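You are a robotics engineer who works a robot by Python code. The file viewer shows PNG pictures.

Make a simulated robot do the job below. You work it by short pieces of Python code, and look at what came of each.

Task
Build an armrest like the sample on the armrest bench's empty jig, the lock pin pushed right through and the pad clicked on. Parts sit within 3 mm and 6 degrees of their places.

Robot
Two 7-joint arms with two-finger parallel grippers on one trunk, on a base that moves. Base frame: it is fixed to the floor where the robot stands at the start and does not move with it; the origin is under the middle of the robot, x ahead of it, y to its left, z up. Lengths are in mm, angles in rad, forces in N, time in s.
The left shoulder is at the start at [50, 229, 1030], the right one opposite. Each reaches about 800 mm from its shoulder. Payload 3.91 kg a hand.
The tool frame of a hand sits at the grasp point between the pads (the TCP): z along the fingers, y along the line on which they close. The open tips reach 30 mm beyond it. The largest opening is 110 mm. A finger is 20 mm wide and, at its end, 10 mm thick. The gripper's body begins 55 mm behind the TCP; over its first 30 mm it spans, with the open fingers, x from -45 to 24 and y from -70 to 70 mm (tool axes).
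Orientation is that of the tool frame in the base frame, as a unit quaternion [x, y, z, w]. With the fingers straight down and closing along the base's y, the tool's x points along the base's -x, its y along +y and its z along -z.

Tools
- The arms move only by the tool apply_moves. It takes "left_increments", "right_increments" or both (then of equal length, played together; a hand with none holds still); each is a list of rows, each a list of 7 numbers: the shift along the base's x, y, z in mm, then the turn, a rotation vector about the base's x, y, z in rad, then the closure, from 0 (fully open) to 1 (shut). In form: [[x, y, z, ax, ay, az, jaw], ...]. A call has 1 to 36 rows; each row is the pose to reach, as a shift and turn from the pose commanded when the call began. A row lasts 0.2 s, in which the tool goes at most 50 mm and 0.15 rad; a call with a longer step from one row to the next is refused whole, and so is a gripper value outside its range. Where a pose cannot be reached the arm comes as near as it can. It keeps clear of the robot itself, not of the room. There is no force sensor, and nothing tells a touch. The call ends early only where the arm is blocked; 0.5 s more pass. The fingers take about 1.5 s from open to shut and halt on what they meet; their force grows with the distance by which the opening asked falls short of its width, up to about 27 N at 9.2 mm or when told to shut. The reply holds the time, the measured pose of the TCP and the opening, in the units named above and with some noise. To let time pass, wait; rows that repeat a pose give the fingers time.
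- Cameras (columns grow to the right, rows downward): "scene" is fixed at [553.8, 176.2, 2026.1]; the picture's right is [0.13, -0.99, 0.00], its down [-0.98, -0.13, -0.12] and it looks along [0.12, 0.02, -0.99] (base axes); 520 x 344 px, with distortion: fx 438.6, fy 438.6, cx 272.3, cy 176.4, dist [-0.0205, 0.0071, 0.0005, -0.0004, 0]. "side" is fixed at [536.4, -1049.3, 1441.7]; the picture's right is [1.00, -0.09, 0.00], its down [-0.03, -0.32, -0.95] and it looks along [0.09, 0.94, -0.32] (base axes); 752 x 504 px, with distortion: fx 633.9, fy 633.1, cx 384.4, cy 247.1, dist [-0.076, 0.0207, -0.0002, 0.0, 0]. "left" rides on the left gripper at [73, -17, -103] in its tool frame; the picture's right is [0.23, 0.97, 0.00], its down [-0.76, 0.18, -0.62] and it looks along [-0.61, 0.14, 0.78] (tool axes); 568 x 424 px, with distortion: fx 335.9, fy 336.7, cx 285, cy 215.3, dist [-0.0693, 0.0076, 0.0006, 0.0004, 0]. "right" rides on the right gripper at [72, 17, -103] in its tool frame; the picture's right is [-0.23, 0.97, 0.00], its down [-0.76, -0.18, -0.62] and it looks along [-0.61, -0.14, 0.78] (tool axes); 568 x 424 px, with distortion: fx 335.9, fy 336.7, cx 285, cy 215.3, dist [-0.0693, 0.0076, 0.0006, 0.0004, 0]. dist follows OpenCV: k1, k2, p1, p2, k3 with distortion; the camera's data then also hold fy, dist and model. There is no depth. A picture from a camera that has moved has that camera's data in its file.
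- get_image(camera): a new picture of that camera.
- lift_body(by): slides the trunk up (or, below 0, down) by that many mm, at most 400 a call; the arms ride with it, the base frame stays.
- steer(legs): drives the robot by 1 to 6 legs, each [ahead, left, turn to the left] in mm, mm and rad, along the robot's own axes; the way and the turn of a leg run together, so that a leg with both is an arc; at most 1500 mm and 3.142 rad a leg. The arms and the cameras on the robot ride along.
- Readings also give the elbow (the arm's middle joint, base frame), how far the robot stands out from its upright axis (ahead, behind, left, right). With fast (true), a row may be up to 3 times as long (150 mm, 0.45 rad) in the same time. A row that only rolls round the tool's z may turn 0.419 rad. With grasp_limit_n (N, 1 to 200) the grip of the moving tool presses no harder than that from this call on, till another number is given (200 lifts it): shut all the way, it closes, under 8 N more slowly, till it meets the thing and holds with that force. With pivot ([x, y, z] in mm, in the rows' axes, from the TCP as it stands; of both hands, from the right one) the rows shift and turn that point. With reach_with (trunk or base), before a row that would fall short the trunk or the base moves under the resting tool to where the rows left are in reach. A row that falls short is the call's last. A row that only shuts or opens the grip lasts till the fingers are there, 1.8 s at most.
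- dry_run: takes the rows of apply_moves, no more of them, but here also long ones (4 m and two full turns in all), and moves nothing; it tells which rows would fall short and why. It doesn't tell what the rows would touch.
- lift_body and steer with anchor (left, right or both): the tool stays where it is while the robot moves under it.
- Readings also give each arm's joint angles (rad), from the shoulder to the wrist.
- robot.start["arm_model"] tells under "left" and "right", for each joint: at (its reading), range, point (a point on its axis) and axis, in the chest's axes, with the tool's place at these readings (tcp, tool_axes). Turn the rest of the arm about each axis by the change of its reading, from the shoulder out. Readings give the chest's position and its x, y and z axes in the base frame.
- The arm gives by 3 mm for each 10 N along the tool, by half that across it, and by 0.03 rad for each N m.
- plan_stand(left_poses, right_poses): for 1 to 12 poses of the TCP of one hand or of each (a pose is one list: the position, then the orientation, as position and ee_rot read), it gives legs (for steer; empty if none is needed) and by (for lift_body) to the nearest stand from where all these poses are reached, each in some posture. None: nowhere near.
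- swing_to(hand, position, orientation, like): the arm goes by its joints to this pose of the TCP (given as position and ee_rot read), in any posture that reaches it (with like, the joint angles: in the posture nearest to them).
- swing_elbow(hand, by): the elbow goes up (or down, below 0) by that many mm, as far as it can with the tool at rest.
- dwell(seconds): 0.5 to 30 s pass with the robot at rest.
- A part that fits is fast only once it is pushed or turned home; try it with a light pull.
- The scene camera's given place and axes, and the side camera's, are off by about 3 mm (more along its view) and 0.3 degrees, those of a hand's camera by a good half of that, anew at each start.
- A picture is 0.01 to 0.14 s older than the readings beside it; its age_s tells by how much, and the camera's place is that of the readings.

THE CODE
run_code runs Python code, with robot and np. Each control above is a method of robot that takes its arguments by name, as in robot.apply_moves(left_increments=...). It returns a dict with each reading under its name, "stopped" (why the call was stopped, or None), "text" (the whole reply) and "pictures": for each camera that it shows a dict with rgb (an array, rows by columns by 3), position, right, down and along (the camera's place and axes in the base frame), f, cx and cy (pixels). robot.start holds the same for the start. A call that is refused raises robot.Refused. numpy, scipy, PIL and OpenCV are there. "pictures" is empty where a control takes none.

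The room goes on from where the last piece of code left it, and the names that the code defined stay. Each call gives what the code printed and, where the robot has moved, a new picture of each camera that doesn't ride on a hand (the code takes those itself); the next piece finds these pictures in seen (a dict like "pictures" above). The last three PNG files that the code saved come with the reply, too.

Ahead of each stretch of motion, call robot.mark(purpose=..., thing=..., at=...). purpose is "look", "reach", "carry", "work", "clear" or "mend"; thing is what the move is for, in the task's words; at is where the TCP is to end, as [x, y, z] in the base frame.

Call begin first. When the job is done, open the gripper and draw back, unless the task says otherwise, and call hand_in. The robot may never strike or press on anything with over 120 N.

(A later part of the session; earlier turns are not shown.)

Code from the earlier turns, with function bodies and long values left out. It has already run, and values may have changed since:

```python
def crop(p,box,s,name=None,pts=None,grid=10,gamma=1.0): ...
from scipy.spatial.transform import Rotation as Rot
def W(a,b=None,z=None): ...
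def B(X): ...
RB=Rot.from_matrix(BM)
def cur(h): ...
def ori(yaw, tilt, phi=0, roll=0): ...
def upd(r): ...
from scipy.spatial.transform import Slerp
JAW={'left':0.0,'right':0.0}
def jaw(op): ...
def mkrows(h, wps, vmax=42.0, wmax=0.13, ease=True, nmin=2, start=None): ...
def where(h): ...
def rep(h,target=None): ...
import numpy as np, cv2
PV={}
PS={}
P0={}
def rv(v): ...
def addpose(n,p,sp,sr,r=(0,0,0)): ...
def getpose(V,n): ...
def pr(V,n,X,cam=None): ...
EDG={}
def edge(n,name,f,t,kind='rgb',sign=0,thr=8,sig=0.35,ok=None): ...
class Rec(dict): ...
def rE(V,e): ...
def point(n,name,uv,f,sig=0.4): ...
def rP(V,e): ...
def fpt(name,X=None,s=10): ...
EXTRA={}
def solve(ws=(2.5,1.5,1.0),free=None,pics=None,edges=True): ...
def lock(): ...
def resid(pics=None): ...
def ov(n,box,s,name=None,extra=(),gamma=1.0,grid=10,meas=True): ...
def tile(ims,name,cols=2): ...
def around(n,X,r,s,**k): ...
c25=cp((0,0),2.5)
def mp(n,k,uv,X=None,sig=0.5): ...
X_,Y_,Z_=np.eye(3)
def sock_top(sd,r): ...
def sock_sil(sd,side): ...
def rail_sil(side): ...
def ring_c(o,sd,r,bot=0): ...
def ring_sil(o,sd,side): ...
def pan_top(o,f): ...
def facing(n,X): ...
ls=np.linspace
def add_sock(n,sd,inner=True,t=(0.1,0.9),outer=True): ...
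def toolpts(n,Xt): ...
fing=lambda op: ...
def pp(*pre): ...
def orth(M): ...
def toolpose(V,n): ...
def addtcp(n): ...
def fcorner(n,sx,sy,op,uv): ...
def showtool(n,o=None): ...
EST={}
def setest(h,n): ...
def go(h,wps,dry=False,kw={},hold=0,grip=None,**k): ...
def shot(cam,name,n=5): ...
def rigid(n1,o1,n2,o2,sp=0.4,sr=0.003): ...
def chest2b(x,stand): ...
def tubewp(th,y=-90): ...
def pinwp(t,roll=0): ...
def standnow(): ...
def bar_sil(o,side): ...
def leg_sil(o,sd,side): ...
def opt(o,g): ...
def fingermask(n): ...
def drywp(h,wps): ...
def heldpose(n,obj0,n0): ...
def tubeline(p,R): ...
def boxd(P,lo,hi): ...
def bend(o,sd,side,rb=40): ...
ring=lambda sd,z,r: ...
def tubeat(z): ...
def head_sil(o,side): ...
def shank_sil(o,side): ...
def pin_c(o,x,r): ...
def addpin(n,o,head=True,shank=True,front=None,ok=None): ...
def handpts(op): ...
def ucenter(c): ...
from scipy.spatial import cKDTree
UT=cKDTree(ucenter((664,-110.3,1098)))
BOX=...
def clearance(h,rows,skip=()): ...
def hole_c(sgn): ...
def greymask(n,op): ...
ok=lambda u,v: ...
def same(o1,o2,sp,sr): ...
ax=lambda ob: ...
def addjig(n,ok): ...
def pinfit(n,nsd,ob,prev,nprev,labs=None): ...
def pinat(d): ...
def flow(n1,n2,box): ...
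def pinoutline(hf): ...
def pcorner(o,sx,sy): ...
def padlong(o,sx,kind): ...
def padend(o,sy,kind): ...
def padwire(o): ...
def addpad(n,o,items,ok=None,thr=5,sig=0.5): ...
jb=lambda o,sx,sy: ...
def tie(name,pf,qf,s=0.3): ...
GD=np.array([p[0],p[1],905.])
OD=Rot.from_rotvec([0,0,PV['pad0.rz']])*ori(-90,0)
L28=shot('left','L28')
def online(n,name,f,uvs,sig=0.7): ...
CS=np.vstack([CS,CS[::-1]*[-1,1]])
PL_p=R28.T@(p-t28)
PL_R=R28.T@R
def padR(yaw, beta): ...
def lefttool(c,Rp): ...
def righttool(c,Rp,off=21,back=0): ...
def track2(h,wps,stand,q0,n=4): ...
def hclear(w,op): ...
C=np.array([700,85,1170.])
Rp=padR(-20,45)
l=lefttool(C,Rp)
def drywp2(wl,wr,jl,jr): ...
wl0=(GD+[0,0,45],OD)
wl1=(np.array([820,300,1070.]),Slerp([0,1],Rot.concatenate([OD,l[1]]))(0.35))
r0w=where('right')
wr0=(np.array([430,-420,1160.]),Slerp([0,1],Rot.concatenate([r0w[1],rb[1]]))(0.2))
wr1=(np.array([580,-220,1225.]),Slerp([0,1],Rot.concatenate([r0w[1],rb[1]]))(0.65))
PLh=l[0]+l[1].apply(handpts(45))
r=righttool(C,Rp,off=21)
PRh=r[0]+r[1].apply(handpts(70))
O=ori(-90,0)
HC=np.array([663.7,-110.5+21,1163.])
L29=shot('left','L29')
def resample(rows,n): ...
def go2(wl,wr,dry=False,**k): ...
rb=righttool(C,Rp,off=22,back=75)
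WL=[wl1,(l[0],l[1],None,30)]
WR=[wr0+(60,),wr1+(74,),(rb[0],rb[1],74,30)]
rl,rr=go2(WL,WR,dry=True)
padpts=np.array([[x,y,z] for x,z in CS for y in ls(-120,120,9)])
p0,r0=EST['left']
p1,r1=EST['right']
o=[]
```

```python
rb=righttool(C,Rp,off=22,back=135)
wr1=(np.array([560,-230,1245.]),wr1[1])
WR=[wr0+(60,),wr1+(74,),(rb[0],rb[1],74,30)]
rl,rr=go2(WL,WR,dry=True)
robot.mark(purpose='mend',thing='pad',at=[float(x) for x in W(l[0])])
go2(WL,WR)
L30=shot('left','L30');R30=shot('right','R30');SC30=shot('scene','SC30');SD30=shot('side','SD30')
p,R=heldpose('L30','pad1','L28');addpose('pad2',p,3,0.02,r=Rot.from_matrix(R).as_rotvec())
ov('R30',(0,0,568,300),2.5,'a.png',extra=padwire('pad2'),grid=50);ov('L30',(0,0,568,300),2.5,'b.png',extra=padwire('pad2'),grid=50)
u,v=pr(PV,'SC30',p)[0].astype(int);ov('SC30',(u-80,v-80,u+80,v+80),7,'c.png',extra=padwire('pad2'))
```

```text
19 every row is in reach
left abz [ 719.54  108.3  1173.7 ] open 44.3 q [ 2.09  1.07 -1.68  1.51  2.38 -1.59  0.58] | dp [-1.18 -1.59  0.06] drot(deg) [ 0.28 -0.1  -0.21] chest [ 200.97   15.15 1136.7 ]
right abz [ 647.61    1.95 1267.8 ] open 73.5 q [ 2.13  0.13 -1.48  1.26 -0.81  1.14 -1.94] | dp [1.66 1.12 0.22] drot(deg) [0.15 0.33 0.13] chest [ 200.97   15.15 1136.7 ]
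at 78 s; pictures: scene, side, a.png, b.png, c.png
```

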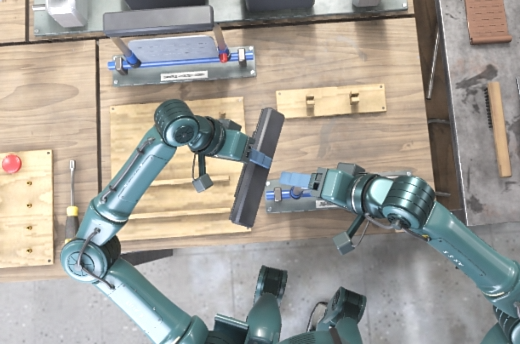

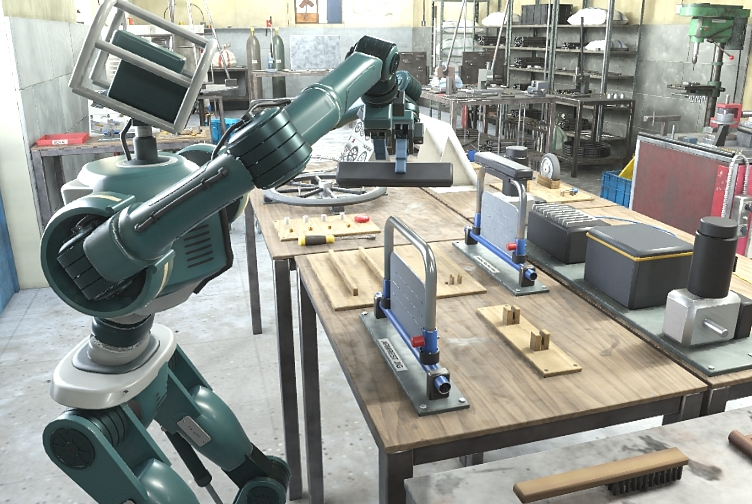

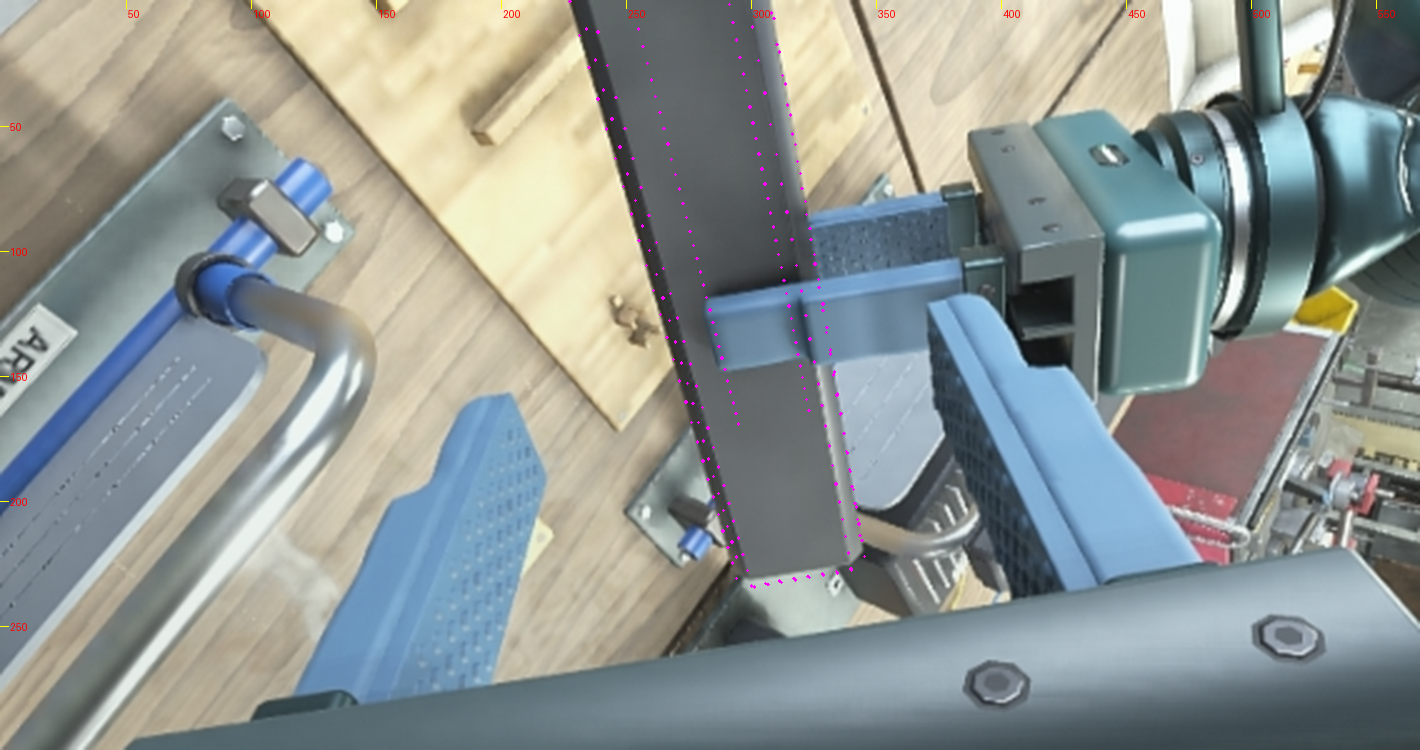

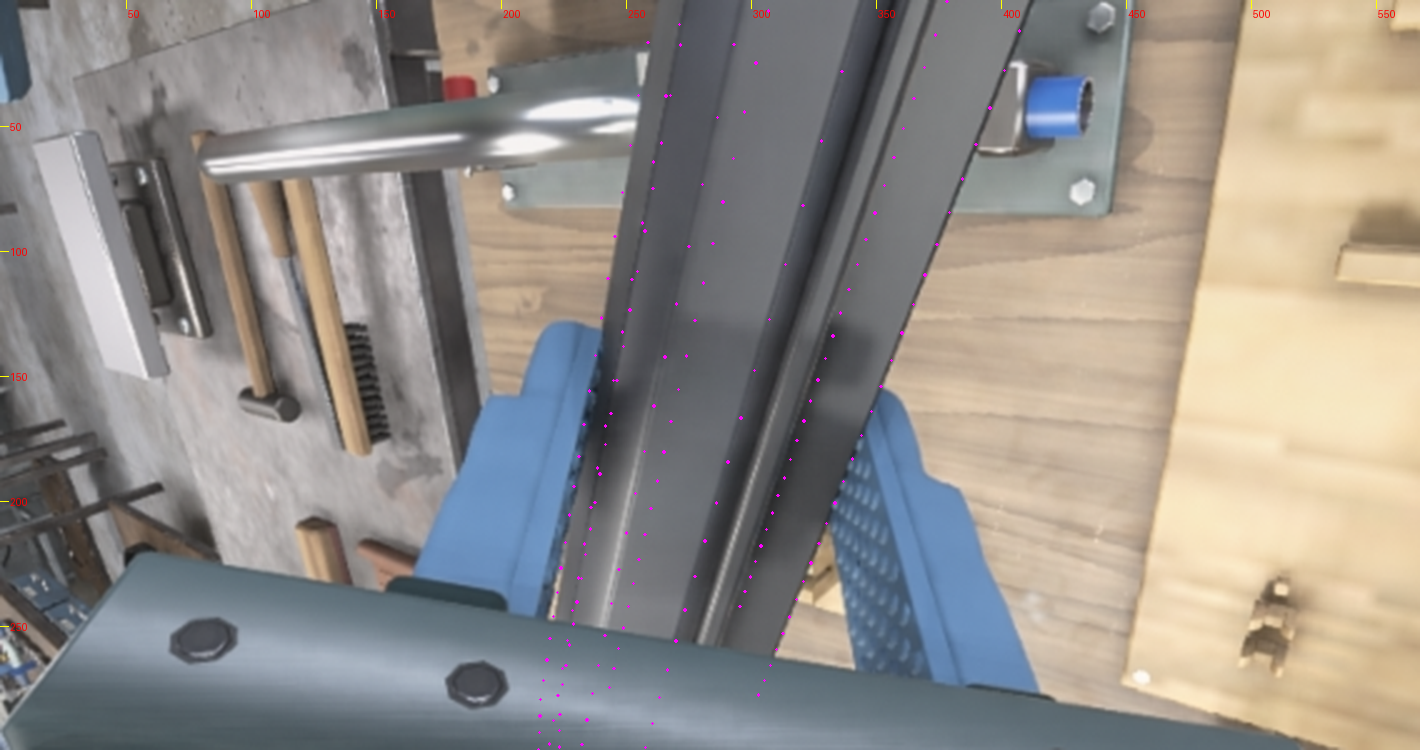

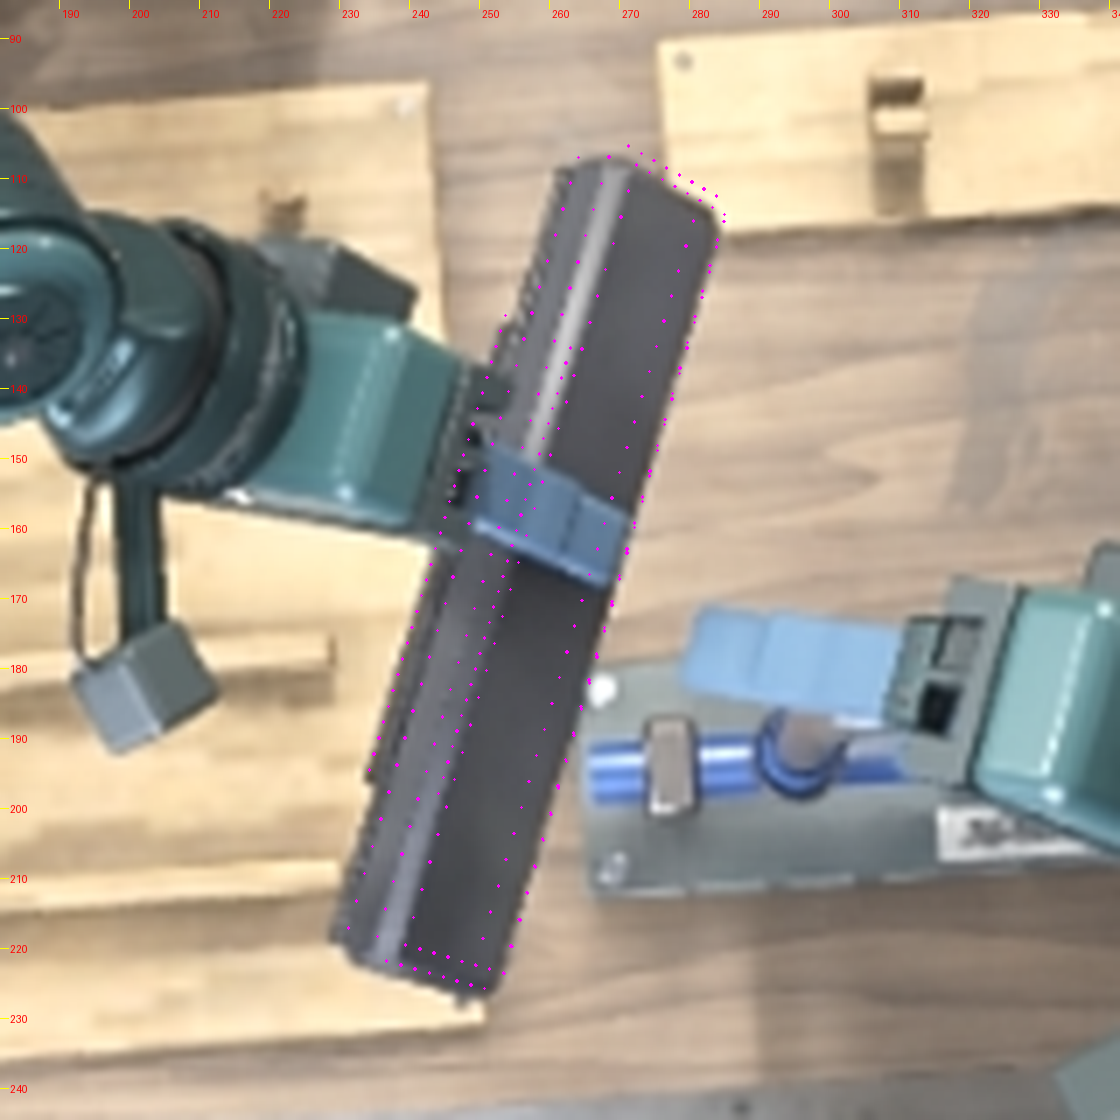

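```python
lock()
for k in [k for k in EXTRA if k.startswith('SC28')]: del EXTRA[k]
mp('R30','boltNL',c25(233,127));mp('R30','boltFL',c25(333,231));mp('R30','SboltNR',c25(644,512))
mp('L30','boltNL',c25(1101,17));mp('L30','boltFL',c25(1082,191));mp('L30','boardFR',c25(1141,677));mp('L30','boltFR',c25(508,191));mp('L30','boltNR',c25(494,83))
p,R=getpose(PV,'pad2');p=p+R@[0,2.5,0]
for i,k in enumerate('xyz'): PV['pad2.'+k]=P0['pad2.'+k]=p[i]
okR=lambda u,v:(v<80)|(v>150)|(u<280)
addpad('R30','pad2',[('L',-1,'cham'),('L',1,'cham'),('L',-1,'top'),('L',1,'top'),('E',-1,'top')],ok=okR,thr=3)
addpad('L30','pad2',[('L',1,'chan'),('L',1,'top'),('L',1,'cham')],thr=2,sig=1.0,ok=lambda u,v:v<150)
addpad('SC30','pad2',[('L',-1,'cham'),('E',-1,'cham'),('E',1,'cham')])
addpad('SD30','pad2',[('L',-1,'bot'),('E',-1,'cham'),('E',1,'cham'),('L',1,'top')],ok=lambda u,v:(u<393)|(u>409))
solve(ws=(3,2,1.2),free=['pad2','L30','R30']);pp('pad2');resid(['R30','L30','SC30','SD30'])
p,R=getpose(PV,'pad2');tl,Rl=toolpose(PV,'L30');tr_,Rr=toolpose(PV,'R30')
print('left TCP in pad',R.T@(tl-p),np.degrees(Rot.from_matrix(Rl.T@R).as_euler('xyz')));print('right TCP in pad',R.T@(tr_-p),np.degrees((Rot.from_matrix(R.T@Rr)*ori(-90,0).inv()).as_rotvec()))
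tile([ov('R30',(215,0,365,245),4,extra=padwire('pad2'),gamma=0.7),ov('SD30',(330,135,460,200),6,extra=padwire('pad2'),gamma=0.7)],'a.png')
```

```text
pad2.x=696.94(0.24) pad2.rx=27.52(0.29) pad2.y=83.69(0.23) pad2.ry=-39.99(0.40) pad2.z=1170.62(0.28) pad2.rz=65.93(0.13)
R30/pad2('L', -1, 'cham') n18/24 m0.11 s0.08; R30/pad2('L', 1, 'cham') n13/24 m-0.05 s0.17; R30/pad2('L', -1, 'top') n20/24 m0.08 s0.11; R30/pad2('L', 1, 'top') n8/24 m-0.19 s0.21; R30/pad2('E', -1, 'top') n8/8 m-0.11 s0.20; L30/pad2('L', 1, 'chan') n9/24 m0.04 s0.09; L30/pad2('L', 1, 'top') n5/24 m-0.60 s0.81; L30/pad2('L', 1, 'cham') n4/24 m0.07 s0.12; SC30/pad2('L', -1, 'cham') n24/24 m-0.16 s0.15; SC30/pad2('E', -1, 'cham') n8/8 m0.18 s0.17; SC30/pad2('E', 1, 'cham') n7/8 m0.23 s0.12; SD30/pad2('L', -1, 'bot') n6/24 m0.86 s0.17; SD30/pad2('E', -1, 'cham') n8/8 m-0.03 s0.06; SD30/pad2('E', 1, 'cham') n6/8 m-0.20 s0.26; SD30/pad2('L', 1, 'top') n21/24 m-0.22 s0.20; R30/boltNL [-0.63  0.1 ]; R30/boltFL [0.15 0.44]; R30/SboltNR [0.98 0.64]; L30/boltNL [-0.3  -0.47]; L30/boltFL [-0.15 -0.05]; L30/boardFR [ 0.25 -0.26]; L30/boltFR [0.1  0.47]; L30/boltNR [-0.22  0.13]; 
left TCP in pad [ 23.93 -13.44 -19.08] [176.35  83.56  86.63]
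right TCP in pad [  2.87  18.12 133.6 ] [ 0.6   0.76 -0.2 ]
at 78 s; pictures: a.png
```

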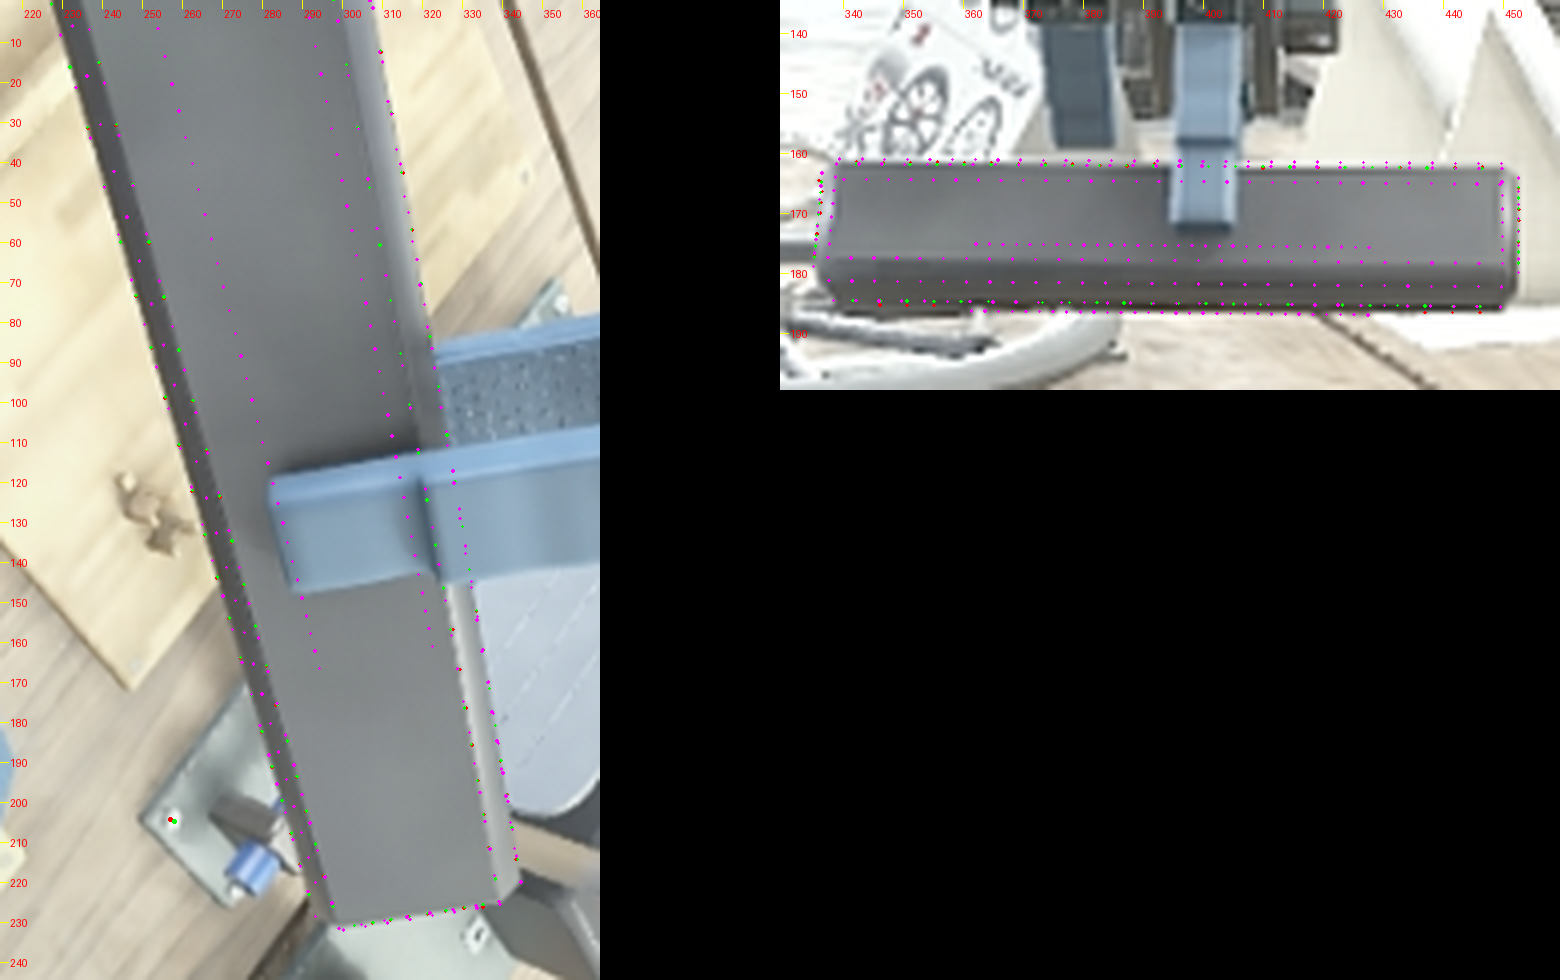

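```python
setest('right','R30');Rp2=Rot.from_matrix(R);C2=p.copy()
r=righttool(C2,Rp2,off=17);r1=righttool(C2,Rp2,off=18,back=55)
robot.mark(purpose='mend',thing='pad',at=[float(x) for x in W(r[0])])
go('right',[(r1[0],r1[1],None,25),(r[0],r[1],None,12)])
R31=shot('right','R31');L31=shot('left','L31');SD31=shot('side','SD31');rep('left')
tile([ov('R31',(130,0,500,280),2.5,extra=padwire('pad2'),gamma=0.7,grid=50),ov('L31',(130,0,500,280),2.5,extra=padwire('pad2'),gamma=0.7,grid=50)],'a.png')
```

```text
right abz [ 679.13   84.91 1174.9 ] open 73.5 q [ 2.01 -0.08 -1.59  1.2  -0.9   0.92 -1.92] | dp [-1.12 -2.66  2.27] drot(deg) [-0.11  0.1   0.13] chest [ 201.3    15.29 1136.  ]
left abz [ 719.6  108.6 1173.6] open 44.3 q [ 2.09  1.07 -1.68  1.5   2.38 -1.59  0.58] chest [ 201.3    15.29 1136.  ]
at 80 s; pictures: scene, side, a.png
```

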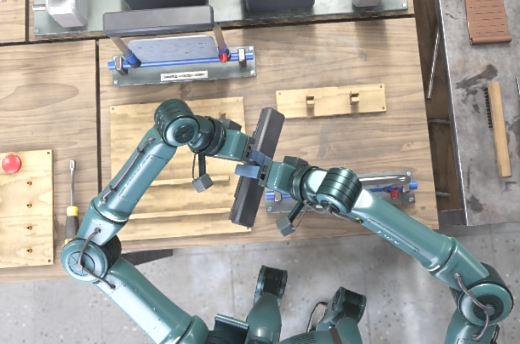

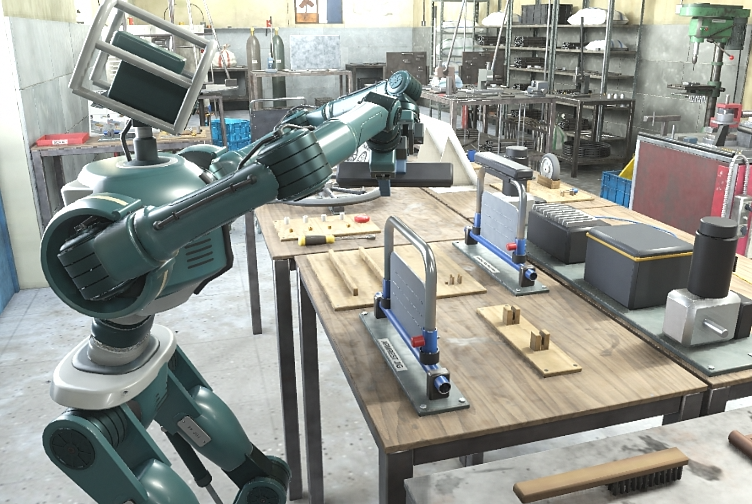

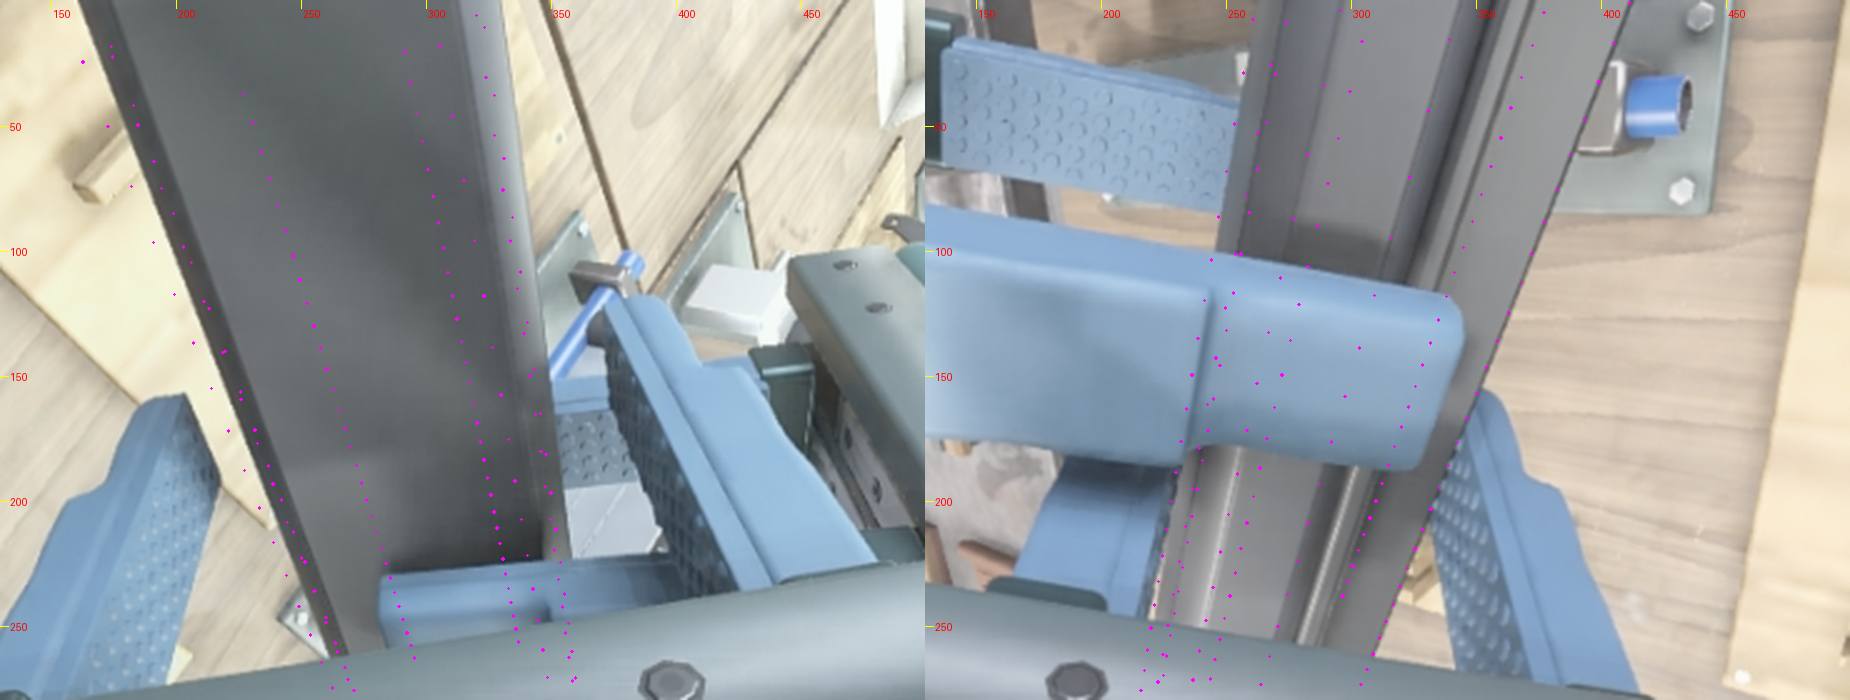

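```python
lock()
mp('R31','SboltNL',(130+583/2.5-.5,229/2.5-.5),opt('jigS',lambda V:(-V['g.ba'],V['g.bb'],V['g.bz']))(PV),sig=0.7)
for k in 'xyz': PS['p_SboltNL.'+k]=0.8
addpad('R31','pad2',[('L',-1,'cham'),('L',1,'cham'),('L',-1,'top')],ok=lambda u,v:(v<140)|((u<300)&(v<200)),thr=3)
for k in EDG:
    if k[0]=='R31': EDG[k]['t']=ls(0.5,0.95,30)
solve(ws=(8,3,1.5),free=['R31','p_SboltNL']);resid(['R31']);pp('R31')
p,R=getpose(PV,'pad2');tr_,Rr=toolpose(PV,'R31')
print('right TCP in pad',R.T@(tr_-p),np.degrees((Rot.from_matrix(R.T@Rr)*ori(-90,0).inv()).as_rotvec()))
ov('R31',(130,0,500,280),3,'a.png',gamma=0.7,grid=50)
```

```text
R31/pad2('L', -1, 'cham') n21/30 m0.24 s0.17; R31/pad2('L', 1, 'cham') n13/30 m-0.40 s0.67; R31/pad2('L', -1, 'top') n20/30 m-0.06 s0.16; R31/SboltNL [0.47 0.02]; 
R31.x=-0.40(0.48) R31.rx=0.01(0.04) R31.y=-1.46(0.23) R31.ry=0.01(0.04) R31.z=-1.63(0.20) R31.rz=0.00(0.04)
right TCP in pad [-1.04 17.23  4.95] [0.09 0.16 0.12]
at 80 s; pictures: a.png
```

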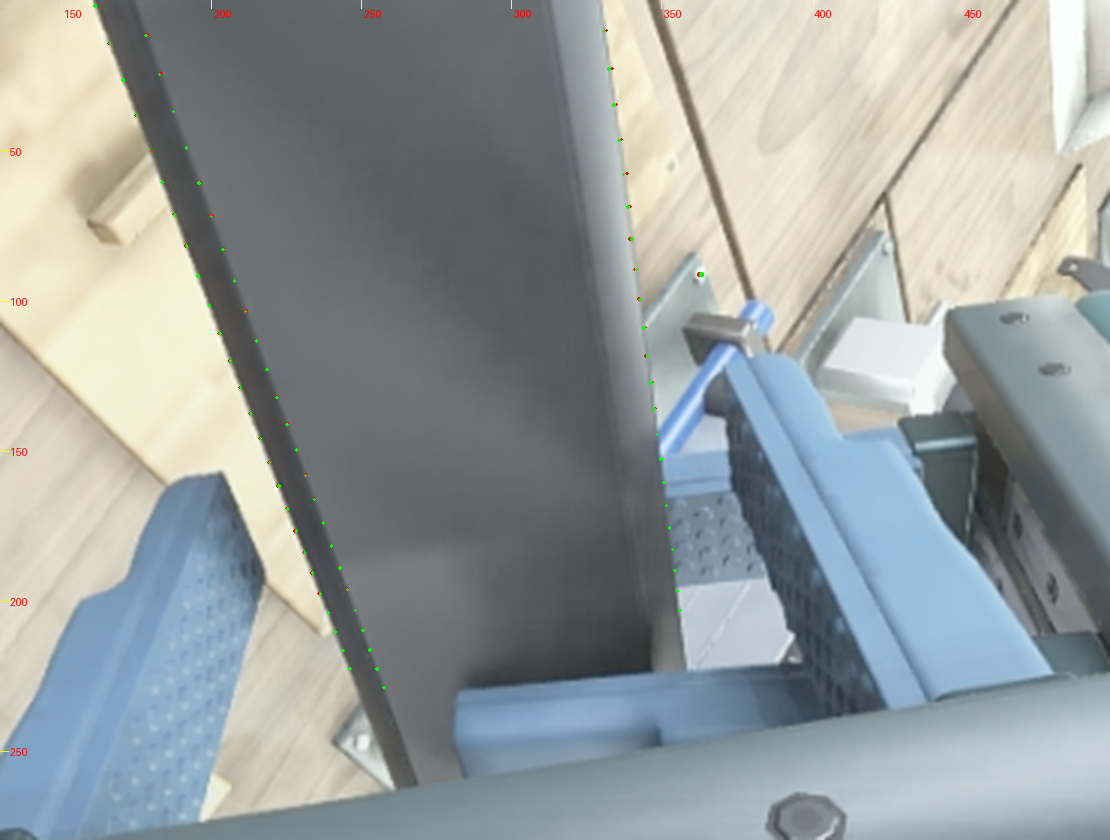

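```python
r_=upd(robot.apply_moves(right_increments=[[0,0,0,0,0,0,1.0]]));JAW['right']=1.0;rep('right');rep('left')
R32=shot('right','R32');L32=shot('left','L32')
tile([crop(R32,(130,0,500,280),2.5,gamma=0.7,grid=50),crop(L32,(130,0,500,280),2.5,gamma=0.7,grid=50)],'a.png')
```

```text
right abz [ 679.09   85.22 1174.9 ] open 49.3 q [ 2.01 -0.08 -1.59  1.21 -0.9   0.91 -1.91] chest [ 201.3    15.29 1136.  ]
left abz [ 720.13  108.7  1173.6 ] open 44.1 q [ 2.09  1.07 -1.68  1.5   2.38 -1.59  0.58] chest [ 201.3    15.29 1136.  ]
at 82 s; pictures: scene, side, a.png
```

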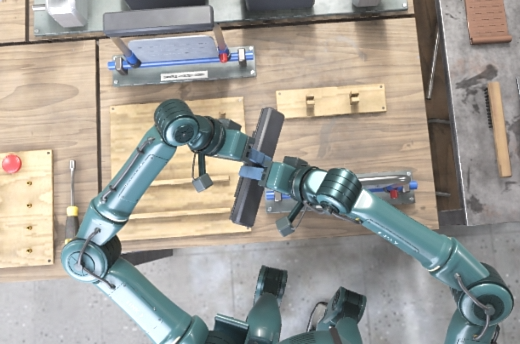

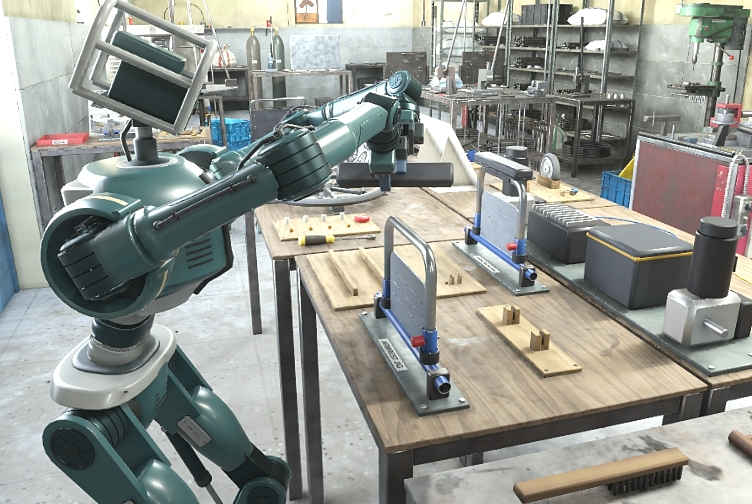

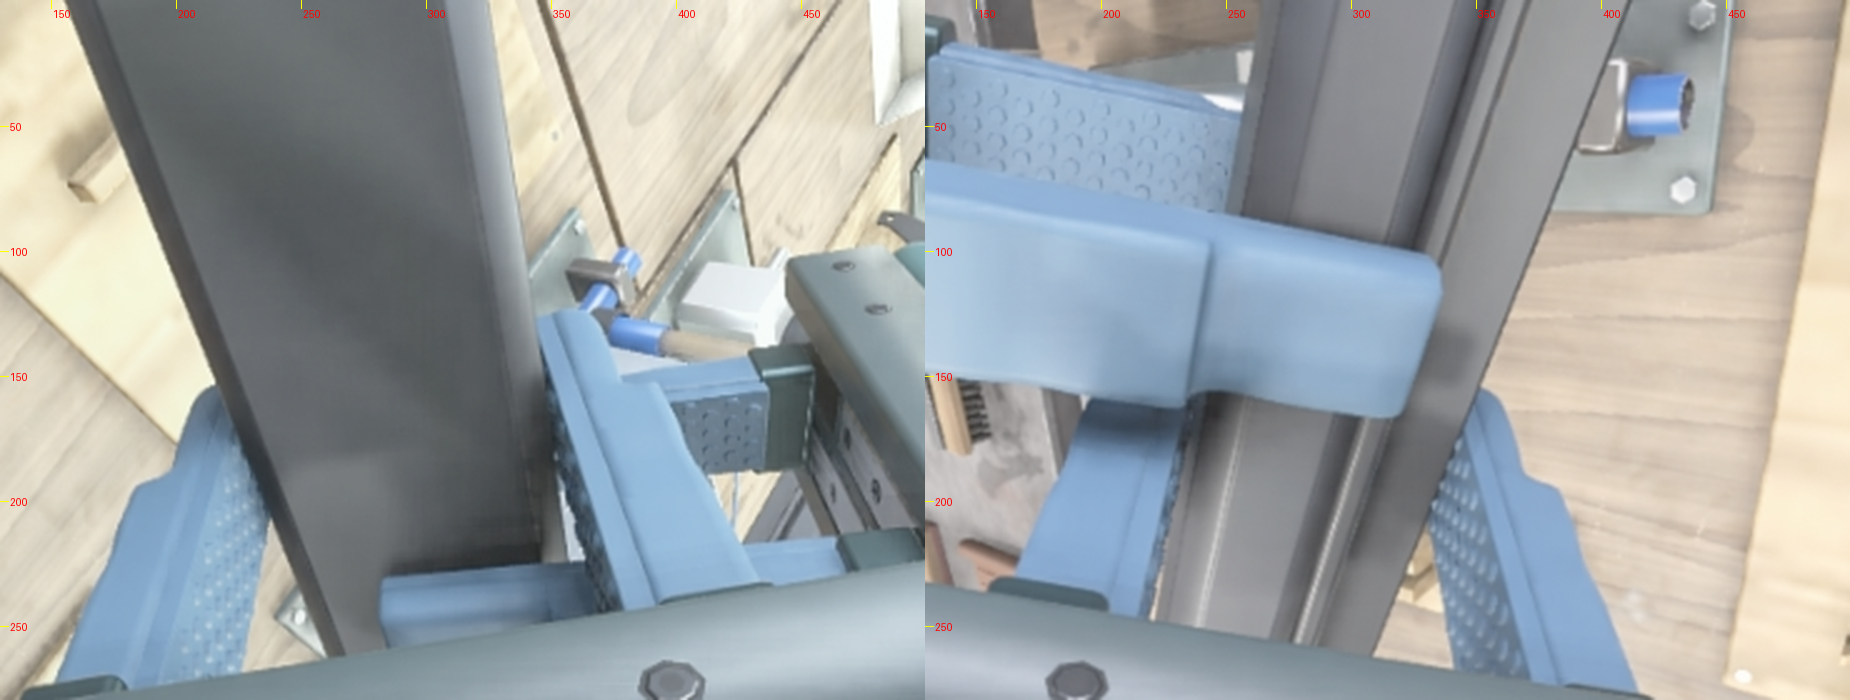

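```python
zl=Rl@Z_;back=lambda d:[float(x) for x in W(-zl*d)]+[0,0,0,jaw(66)]
robot.mark(purpose='clear',thing='pad',at=[float(x) for x in W(tl-zl*110)])
rows=[back(0)]+[back(d) for d in(10,28,52,80,101,110)]
print(robot.dry_run(left_increments=rows)['text'])
upd(robot.apply_moves(left_increments=rows));JAW['left']=jaw(66);EST['left']=None;rep('left');rep('right')
R33=shot('right','R33');L33=shot('left','L33');SC33=shot('scene','SC33');SD33=shot('side','SD33')
tile([crop(R33,(130,0,500,280),2.5,gamma=0.7,grid=50),crop(R32,(130,0,500,280),2.5,gamma=0.7,grid=50)],'a.png')
ov('L33',(0,0,568,300),2.5,'b.png',extra=padwire('pad2'),gamma=0.7,grid=50)
```

```text
every row is in reach
left abz [ 743.86  169.34 1262.6 ] open 65.8 q [ 2.23  0.97 -1.66  1.11  2.41 -1.92  0.49] chest [ 202.13   14.82 1133.3 ]
right abz [ 679.69   85.2  1174.5 ] open 49.3 q [ 2.01 -0.08 -1.59  1.2  -0.9   0.91 -1.91] chest [ 202.13   14.82 1133.3 ]
at 85 s; pictures: scene, side, a.png, b.png
```

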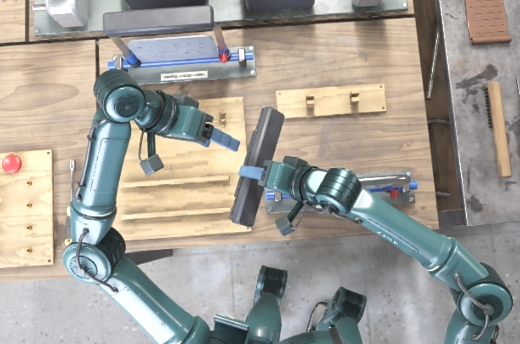

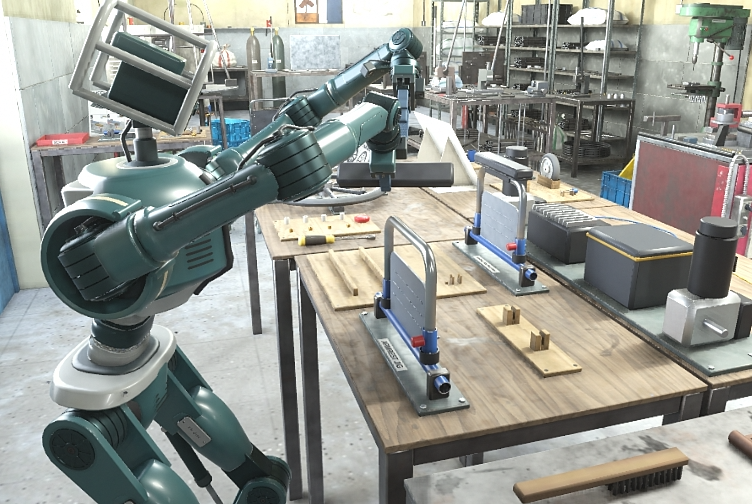

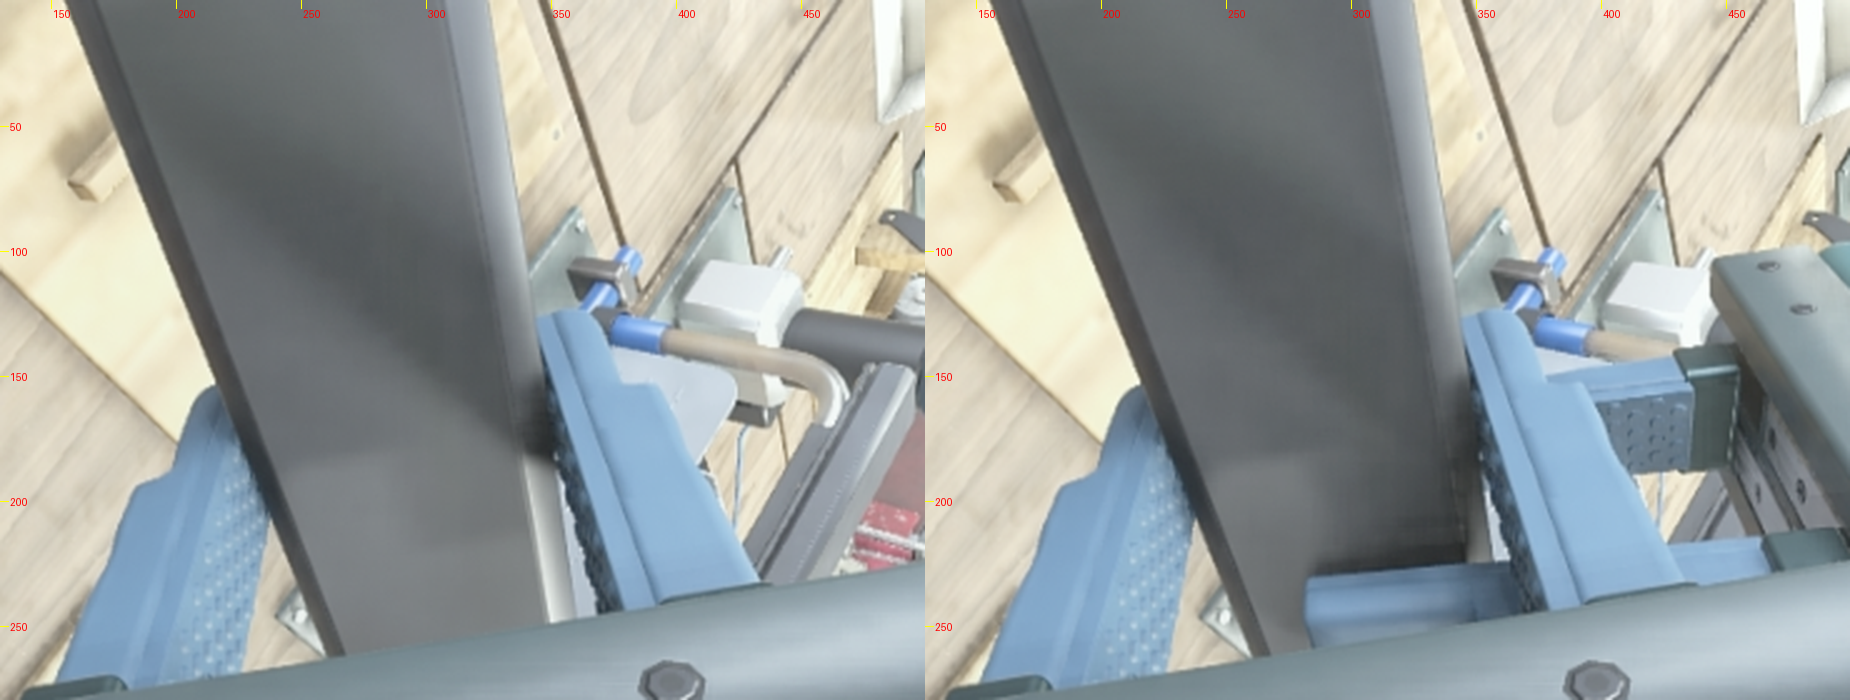

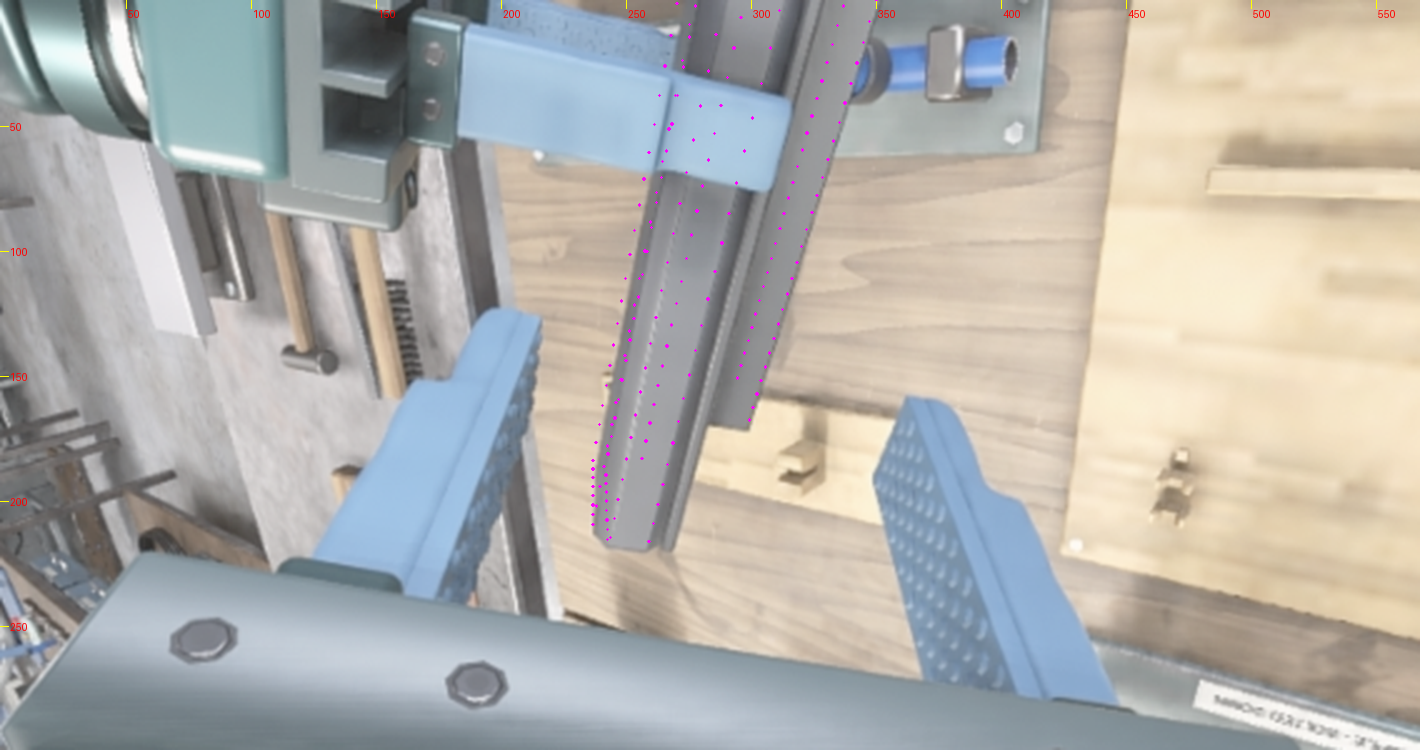

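```python
lock()
p,R=getpose(PV,'pad2');addpose('pad3',p,2.5,0.012,r=Rot.from_matrix(R).as_rotvec())
mp('L33','boltFL',c25(1014,133));mp('L33','boardFR',c25(1076,545))
mp('R33','SboltNL',(130+579/2.5-.5,226/2.5-.5),sig=0.7);mp('R33','SboltNR',(130+300/2.5-.5,616/2.5-.5),sig=0.8)
def addheld(n,o):
    addpad(n,o,[('L',-1,'cham'),('L',1,'cham'),('L',-1,'top')],ok=lambda u,v:(v<115)|((u<300)&(v<145))|((u<300)&(v>200)&(v<250)),thr=3)
    for k in EDG:
        if k[0]==n and k[1].startswith(o): EDG[k]['t']=ls(0.45,0.95,40)
addheld('R33','pad3')
addpad('L33','pad3',[('L',1,'chan'),('L',-1,'top')],thr=3,sig=0.7,ok=lambda u,v:(v>80))
point('L33','chanE',c25(749,430),opt('pad3',lambda V:(V['g.cw'],-V['g.cl'],-V['g.cz'])),0.7)
addpad('SC33','pad3',[('L',-1,'cham'),('E',-1,'cham'),('E',1,'cham')],ok=lambda u,v:(v<150)|(v>195))
addpad('SD33','pad3',[('E',-1,'cham'),('E',1,'cham'),('L',1,'top')],ok=lambda u,v:(u<368)|(u>398))
solve(ws=(6,3,1.5),free=['pad3','L33','R33']);solve(ws=(1.2,),free=['pad3','L33','R33','pad2','L30','R30','g.c']);pp('pad3','g.c');resid(['R33','L33','SC33','SD33'])
p,R=getpose(PV,'pad3');tr_,Rr=toolpose(PV,'R33');PR_p=Rr.T@(p-tr_);PR_R=Rr.T@R
print('right TCP in pad',R.T@(tr_-p),np.degrees((Rot.from_matrix(R.T@Rr)*ori(-90,0).inv()).as_rotvec()))
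setest('right','R33')
OF=Rot.from_matrix(PR_R.T)
def padat(z,da=0,db=0): return np.array([663.7+da,-110.5+db,z])-OF.apply(PR_p)
sl=Slerp([0,1],Rot.concatenate([Rot.from_matrix(Rr),OF]))
wp=[(np.array([675,10,1205.]),sl(0.45)),(padat(1190,0,4),OF),(padat(1158),OF,None,15)]
rows=mkrows('right',wp,start=EST['right']);print(len(rows),robot.dry_run(right_increments=rows)['text'])
tl,Rl=toolpose(PV,'L33');LT=cKDTree(tl+handpts(66)@Rl.T);p0,r0=EST['right'];o=[]
for a in rows:
    t=B(p0+a[:3]);Rt=(RB.inv()*Rot.from_rotvec(a[3:6])*r0);P=t+Rt.apply(PR_p+np.array([[x,y,z] for x,z in CS for y in ls(-120,120,25) if z>-30 or abs(y)<=70])@PR_R.T);Q=np.vstack([P,t+Rt.apply(handpts(50))])
    o.append((int(UT.query(Q)[0].min()-9.5),int(LT.query(Q)[0].min())))
print(o)
```

```text
pad3.x=698.39(0.24) pad3.rx=27.75(0.30) pad3.y=83.68(0.28) pad3.ry=-40.51(0.41) pad3.z=1169.96(0.30) pad3.rz=66.13(0.12)
g.ch=5.86(0.05) g.cw=13.97(0.35) g.cl=69.54(0.45) g.cz=42.97(0.25)
R33/pad3('L', -1, 'cham') n26/40 m0.02 s0.16; R33/pad3('L', 1, 'cham') n13/40 m-0.23 s0.35; R33/pad3('L', -1, 'top') n26/40 m0.09 s0.10; L33/pad3('L', 1, 'chan') n13/24 m-0.11 s0.32; L33/pad3('L', -1, 'top') n9/24 m-0.08 s0.09; SC33/pad3('L', -1, 'cham') n13/24 m-0.06 s0.11; SC33/pad3('E', -1, 'cham') n8/8 m0.29 s0.22; SC33/pad3('E', 1, 'cham') n8/8 m0.14 s0.09; SD33/pad3('E', -1, 'cham') n8/8 m-0.18 s0.06; SD33/pad3('E', 1, 'cham') n5/8 m-0.10 s0.23; SD33/pad3('L', 1, 'top') n17/24 m0.13 s0.20; L33/boltFL [-0.08 -0.17]; L33/boardFR [-0.05 -0.24]; R33/SboltNL [ 0.78 -0.72]; R33/SboltNR [-0.15  0.13]; L33/chanE [ 0.82 -0.21]; 
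right TCP in pad [ 0.17 17.46  5.28] [-0.23  0.56 -0.19]
16 every row is in reach
[(62, 42), (69, 51), (66, 60), (62, 65), (59, 73), (56, 82), (50, 93), (46, 96), (43, 102), (40, 112), (37, 123), (39, 127), (39, 123), (27, 123), (16, 124), (12, 124)]
at 85 s; pictures: scene, side
```

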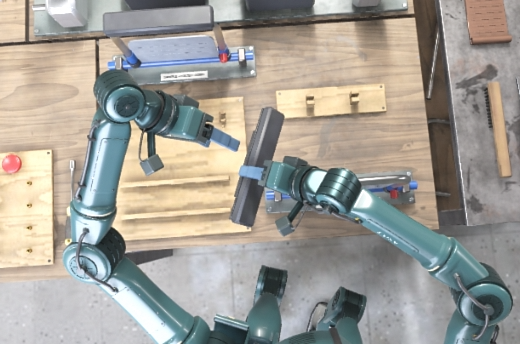

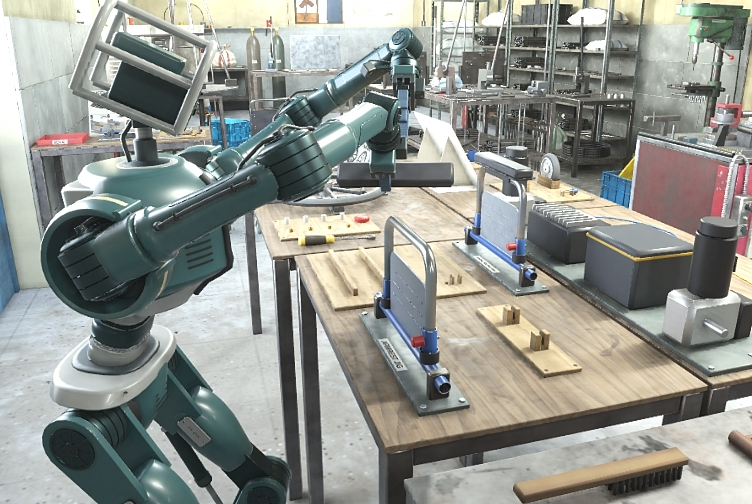

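```python
lock()
addpose('tub3',(663.7,-110.5,1098),(4,1,1),(0.002,0.03,0.01))
def fittube(n,o):
    for side in(-1,1):
        edge(n,'legR%d'%side,leg_sil(o,-1,side),ls(0.03,0.6,14),'rgb',thr=6,ok=(lambda u,v:(u>431)|(v<280)))
        edge(n,'bend%d'%side,bend(o,-1,side),ls(5,85,14),'rgb',thr=8,sig=0.5)
        edge(n,'legL%d'%side,leg_sil(o,1,side),ls(0.0,0.6,14),'rgb',thr=6,ok=lambda u,v:(u<388)|(v<248))
        edge(n,'bar%d'%side,bar_sil(o,side),ls(0,1,20),'rgb',thr=6,sig=0.6)
fittube('SD33','tub3')
for side in(-1,1):
    edge('L30','bar%d'%side,bar_sil('tub3',side),ls(0,1,30),'rgb',thr=5,sig=0.6,ok=lambda u,v:u<250)
    edge('R30','bar%d'%side,bar_sil('tub3',side),ls(0,1,30),'rgb',thr=5,sig=0.6,ok=lambda u,v:(u>3)&(v<285))
    edge('R30','bendL%d'%side,bend('tub3',1,side),ls(5,85,12),'rgb',thr=5,sig=0.6)
solve(ws=(4,2.5,1.2),free=['tub3'],pics=['SD33','L30','R30']);pp('tub3')
p,R=getpose(PV,'tub3');print([p+R@[0,s*120,z] for s in(1,-1) for z in(-132,-190)])
tile([ov('SD33',(370,205,450,340),6),ov('R30',(0,90,170,300),4)],'a.png')
```

```text
tub3.x=663.71(0.12) tub3.rx=0.03(0.11) tub3.y=-110.42(0.31) tub3.ry=0.09(0.15) tub3.z=1097.82(0.31) tub3.rz=0.06(0.06)
[array([663.39,   9.64, 965.87]), array([663.31,   9.67, 907.87]), array([ 663.63, -230.36,  965.76]), array([ 663.54, -230.33,  907.76])]
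at 85 s; pictures: a.png
```

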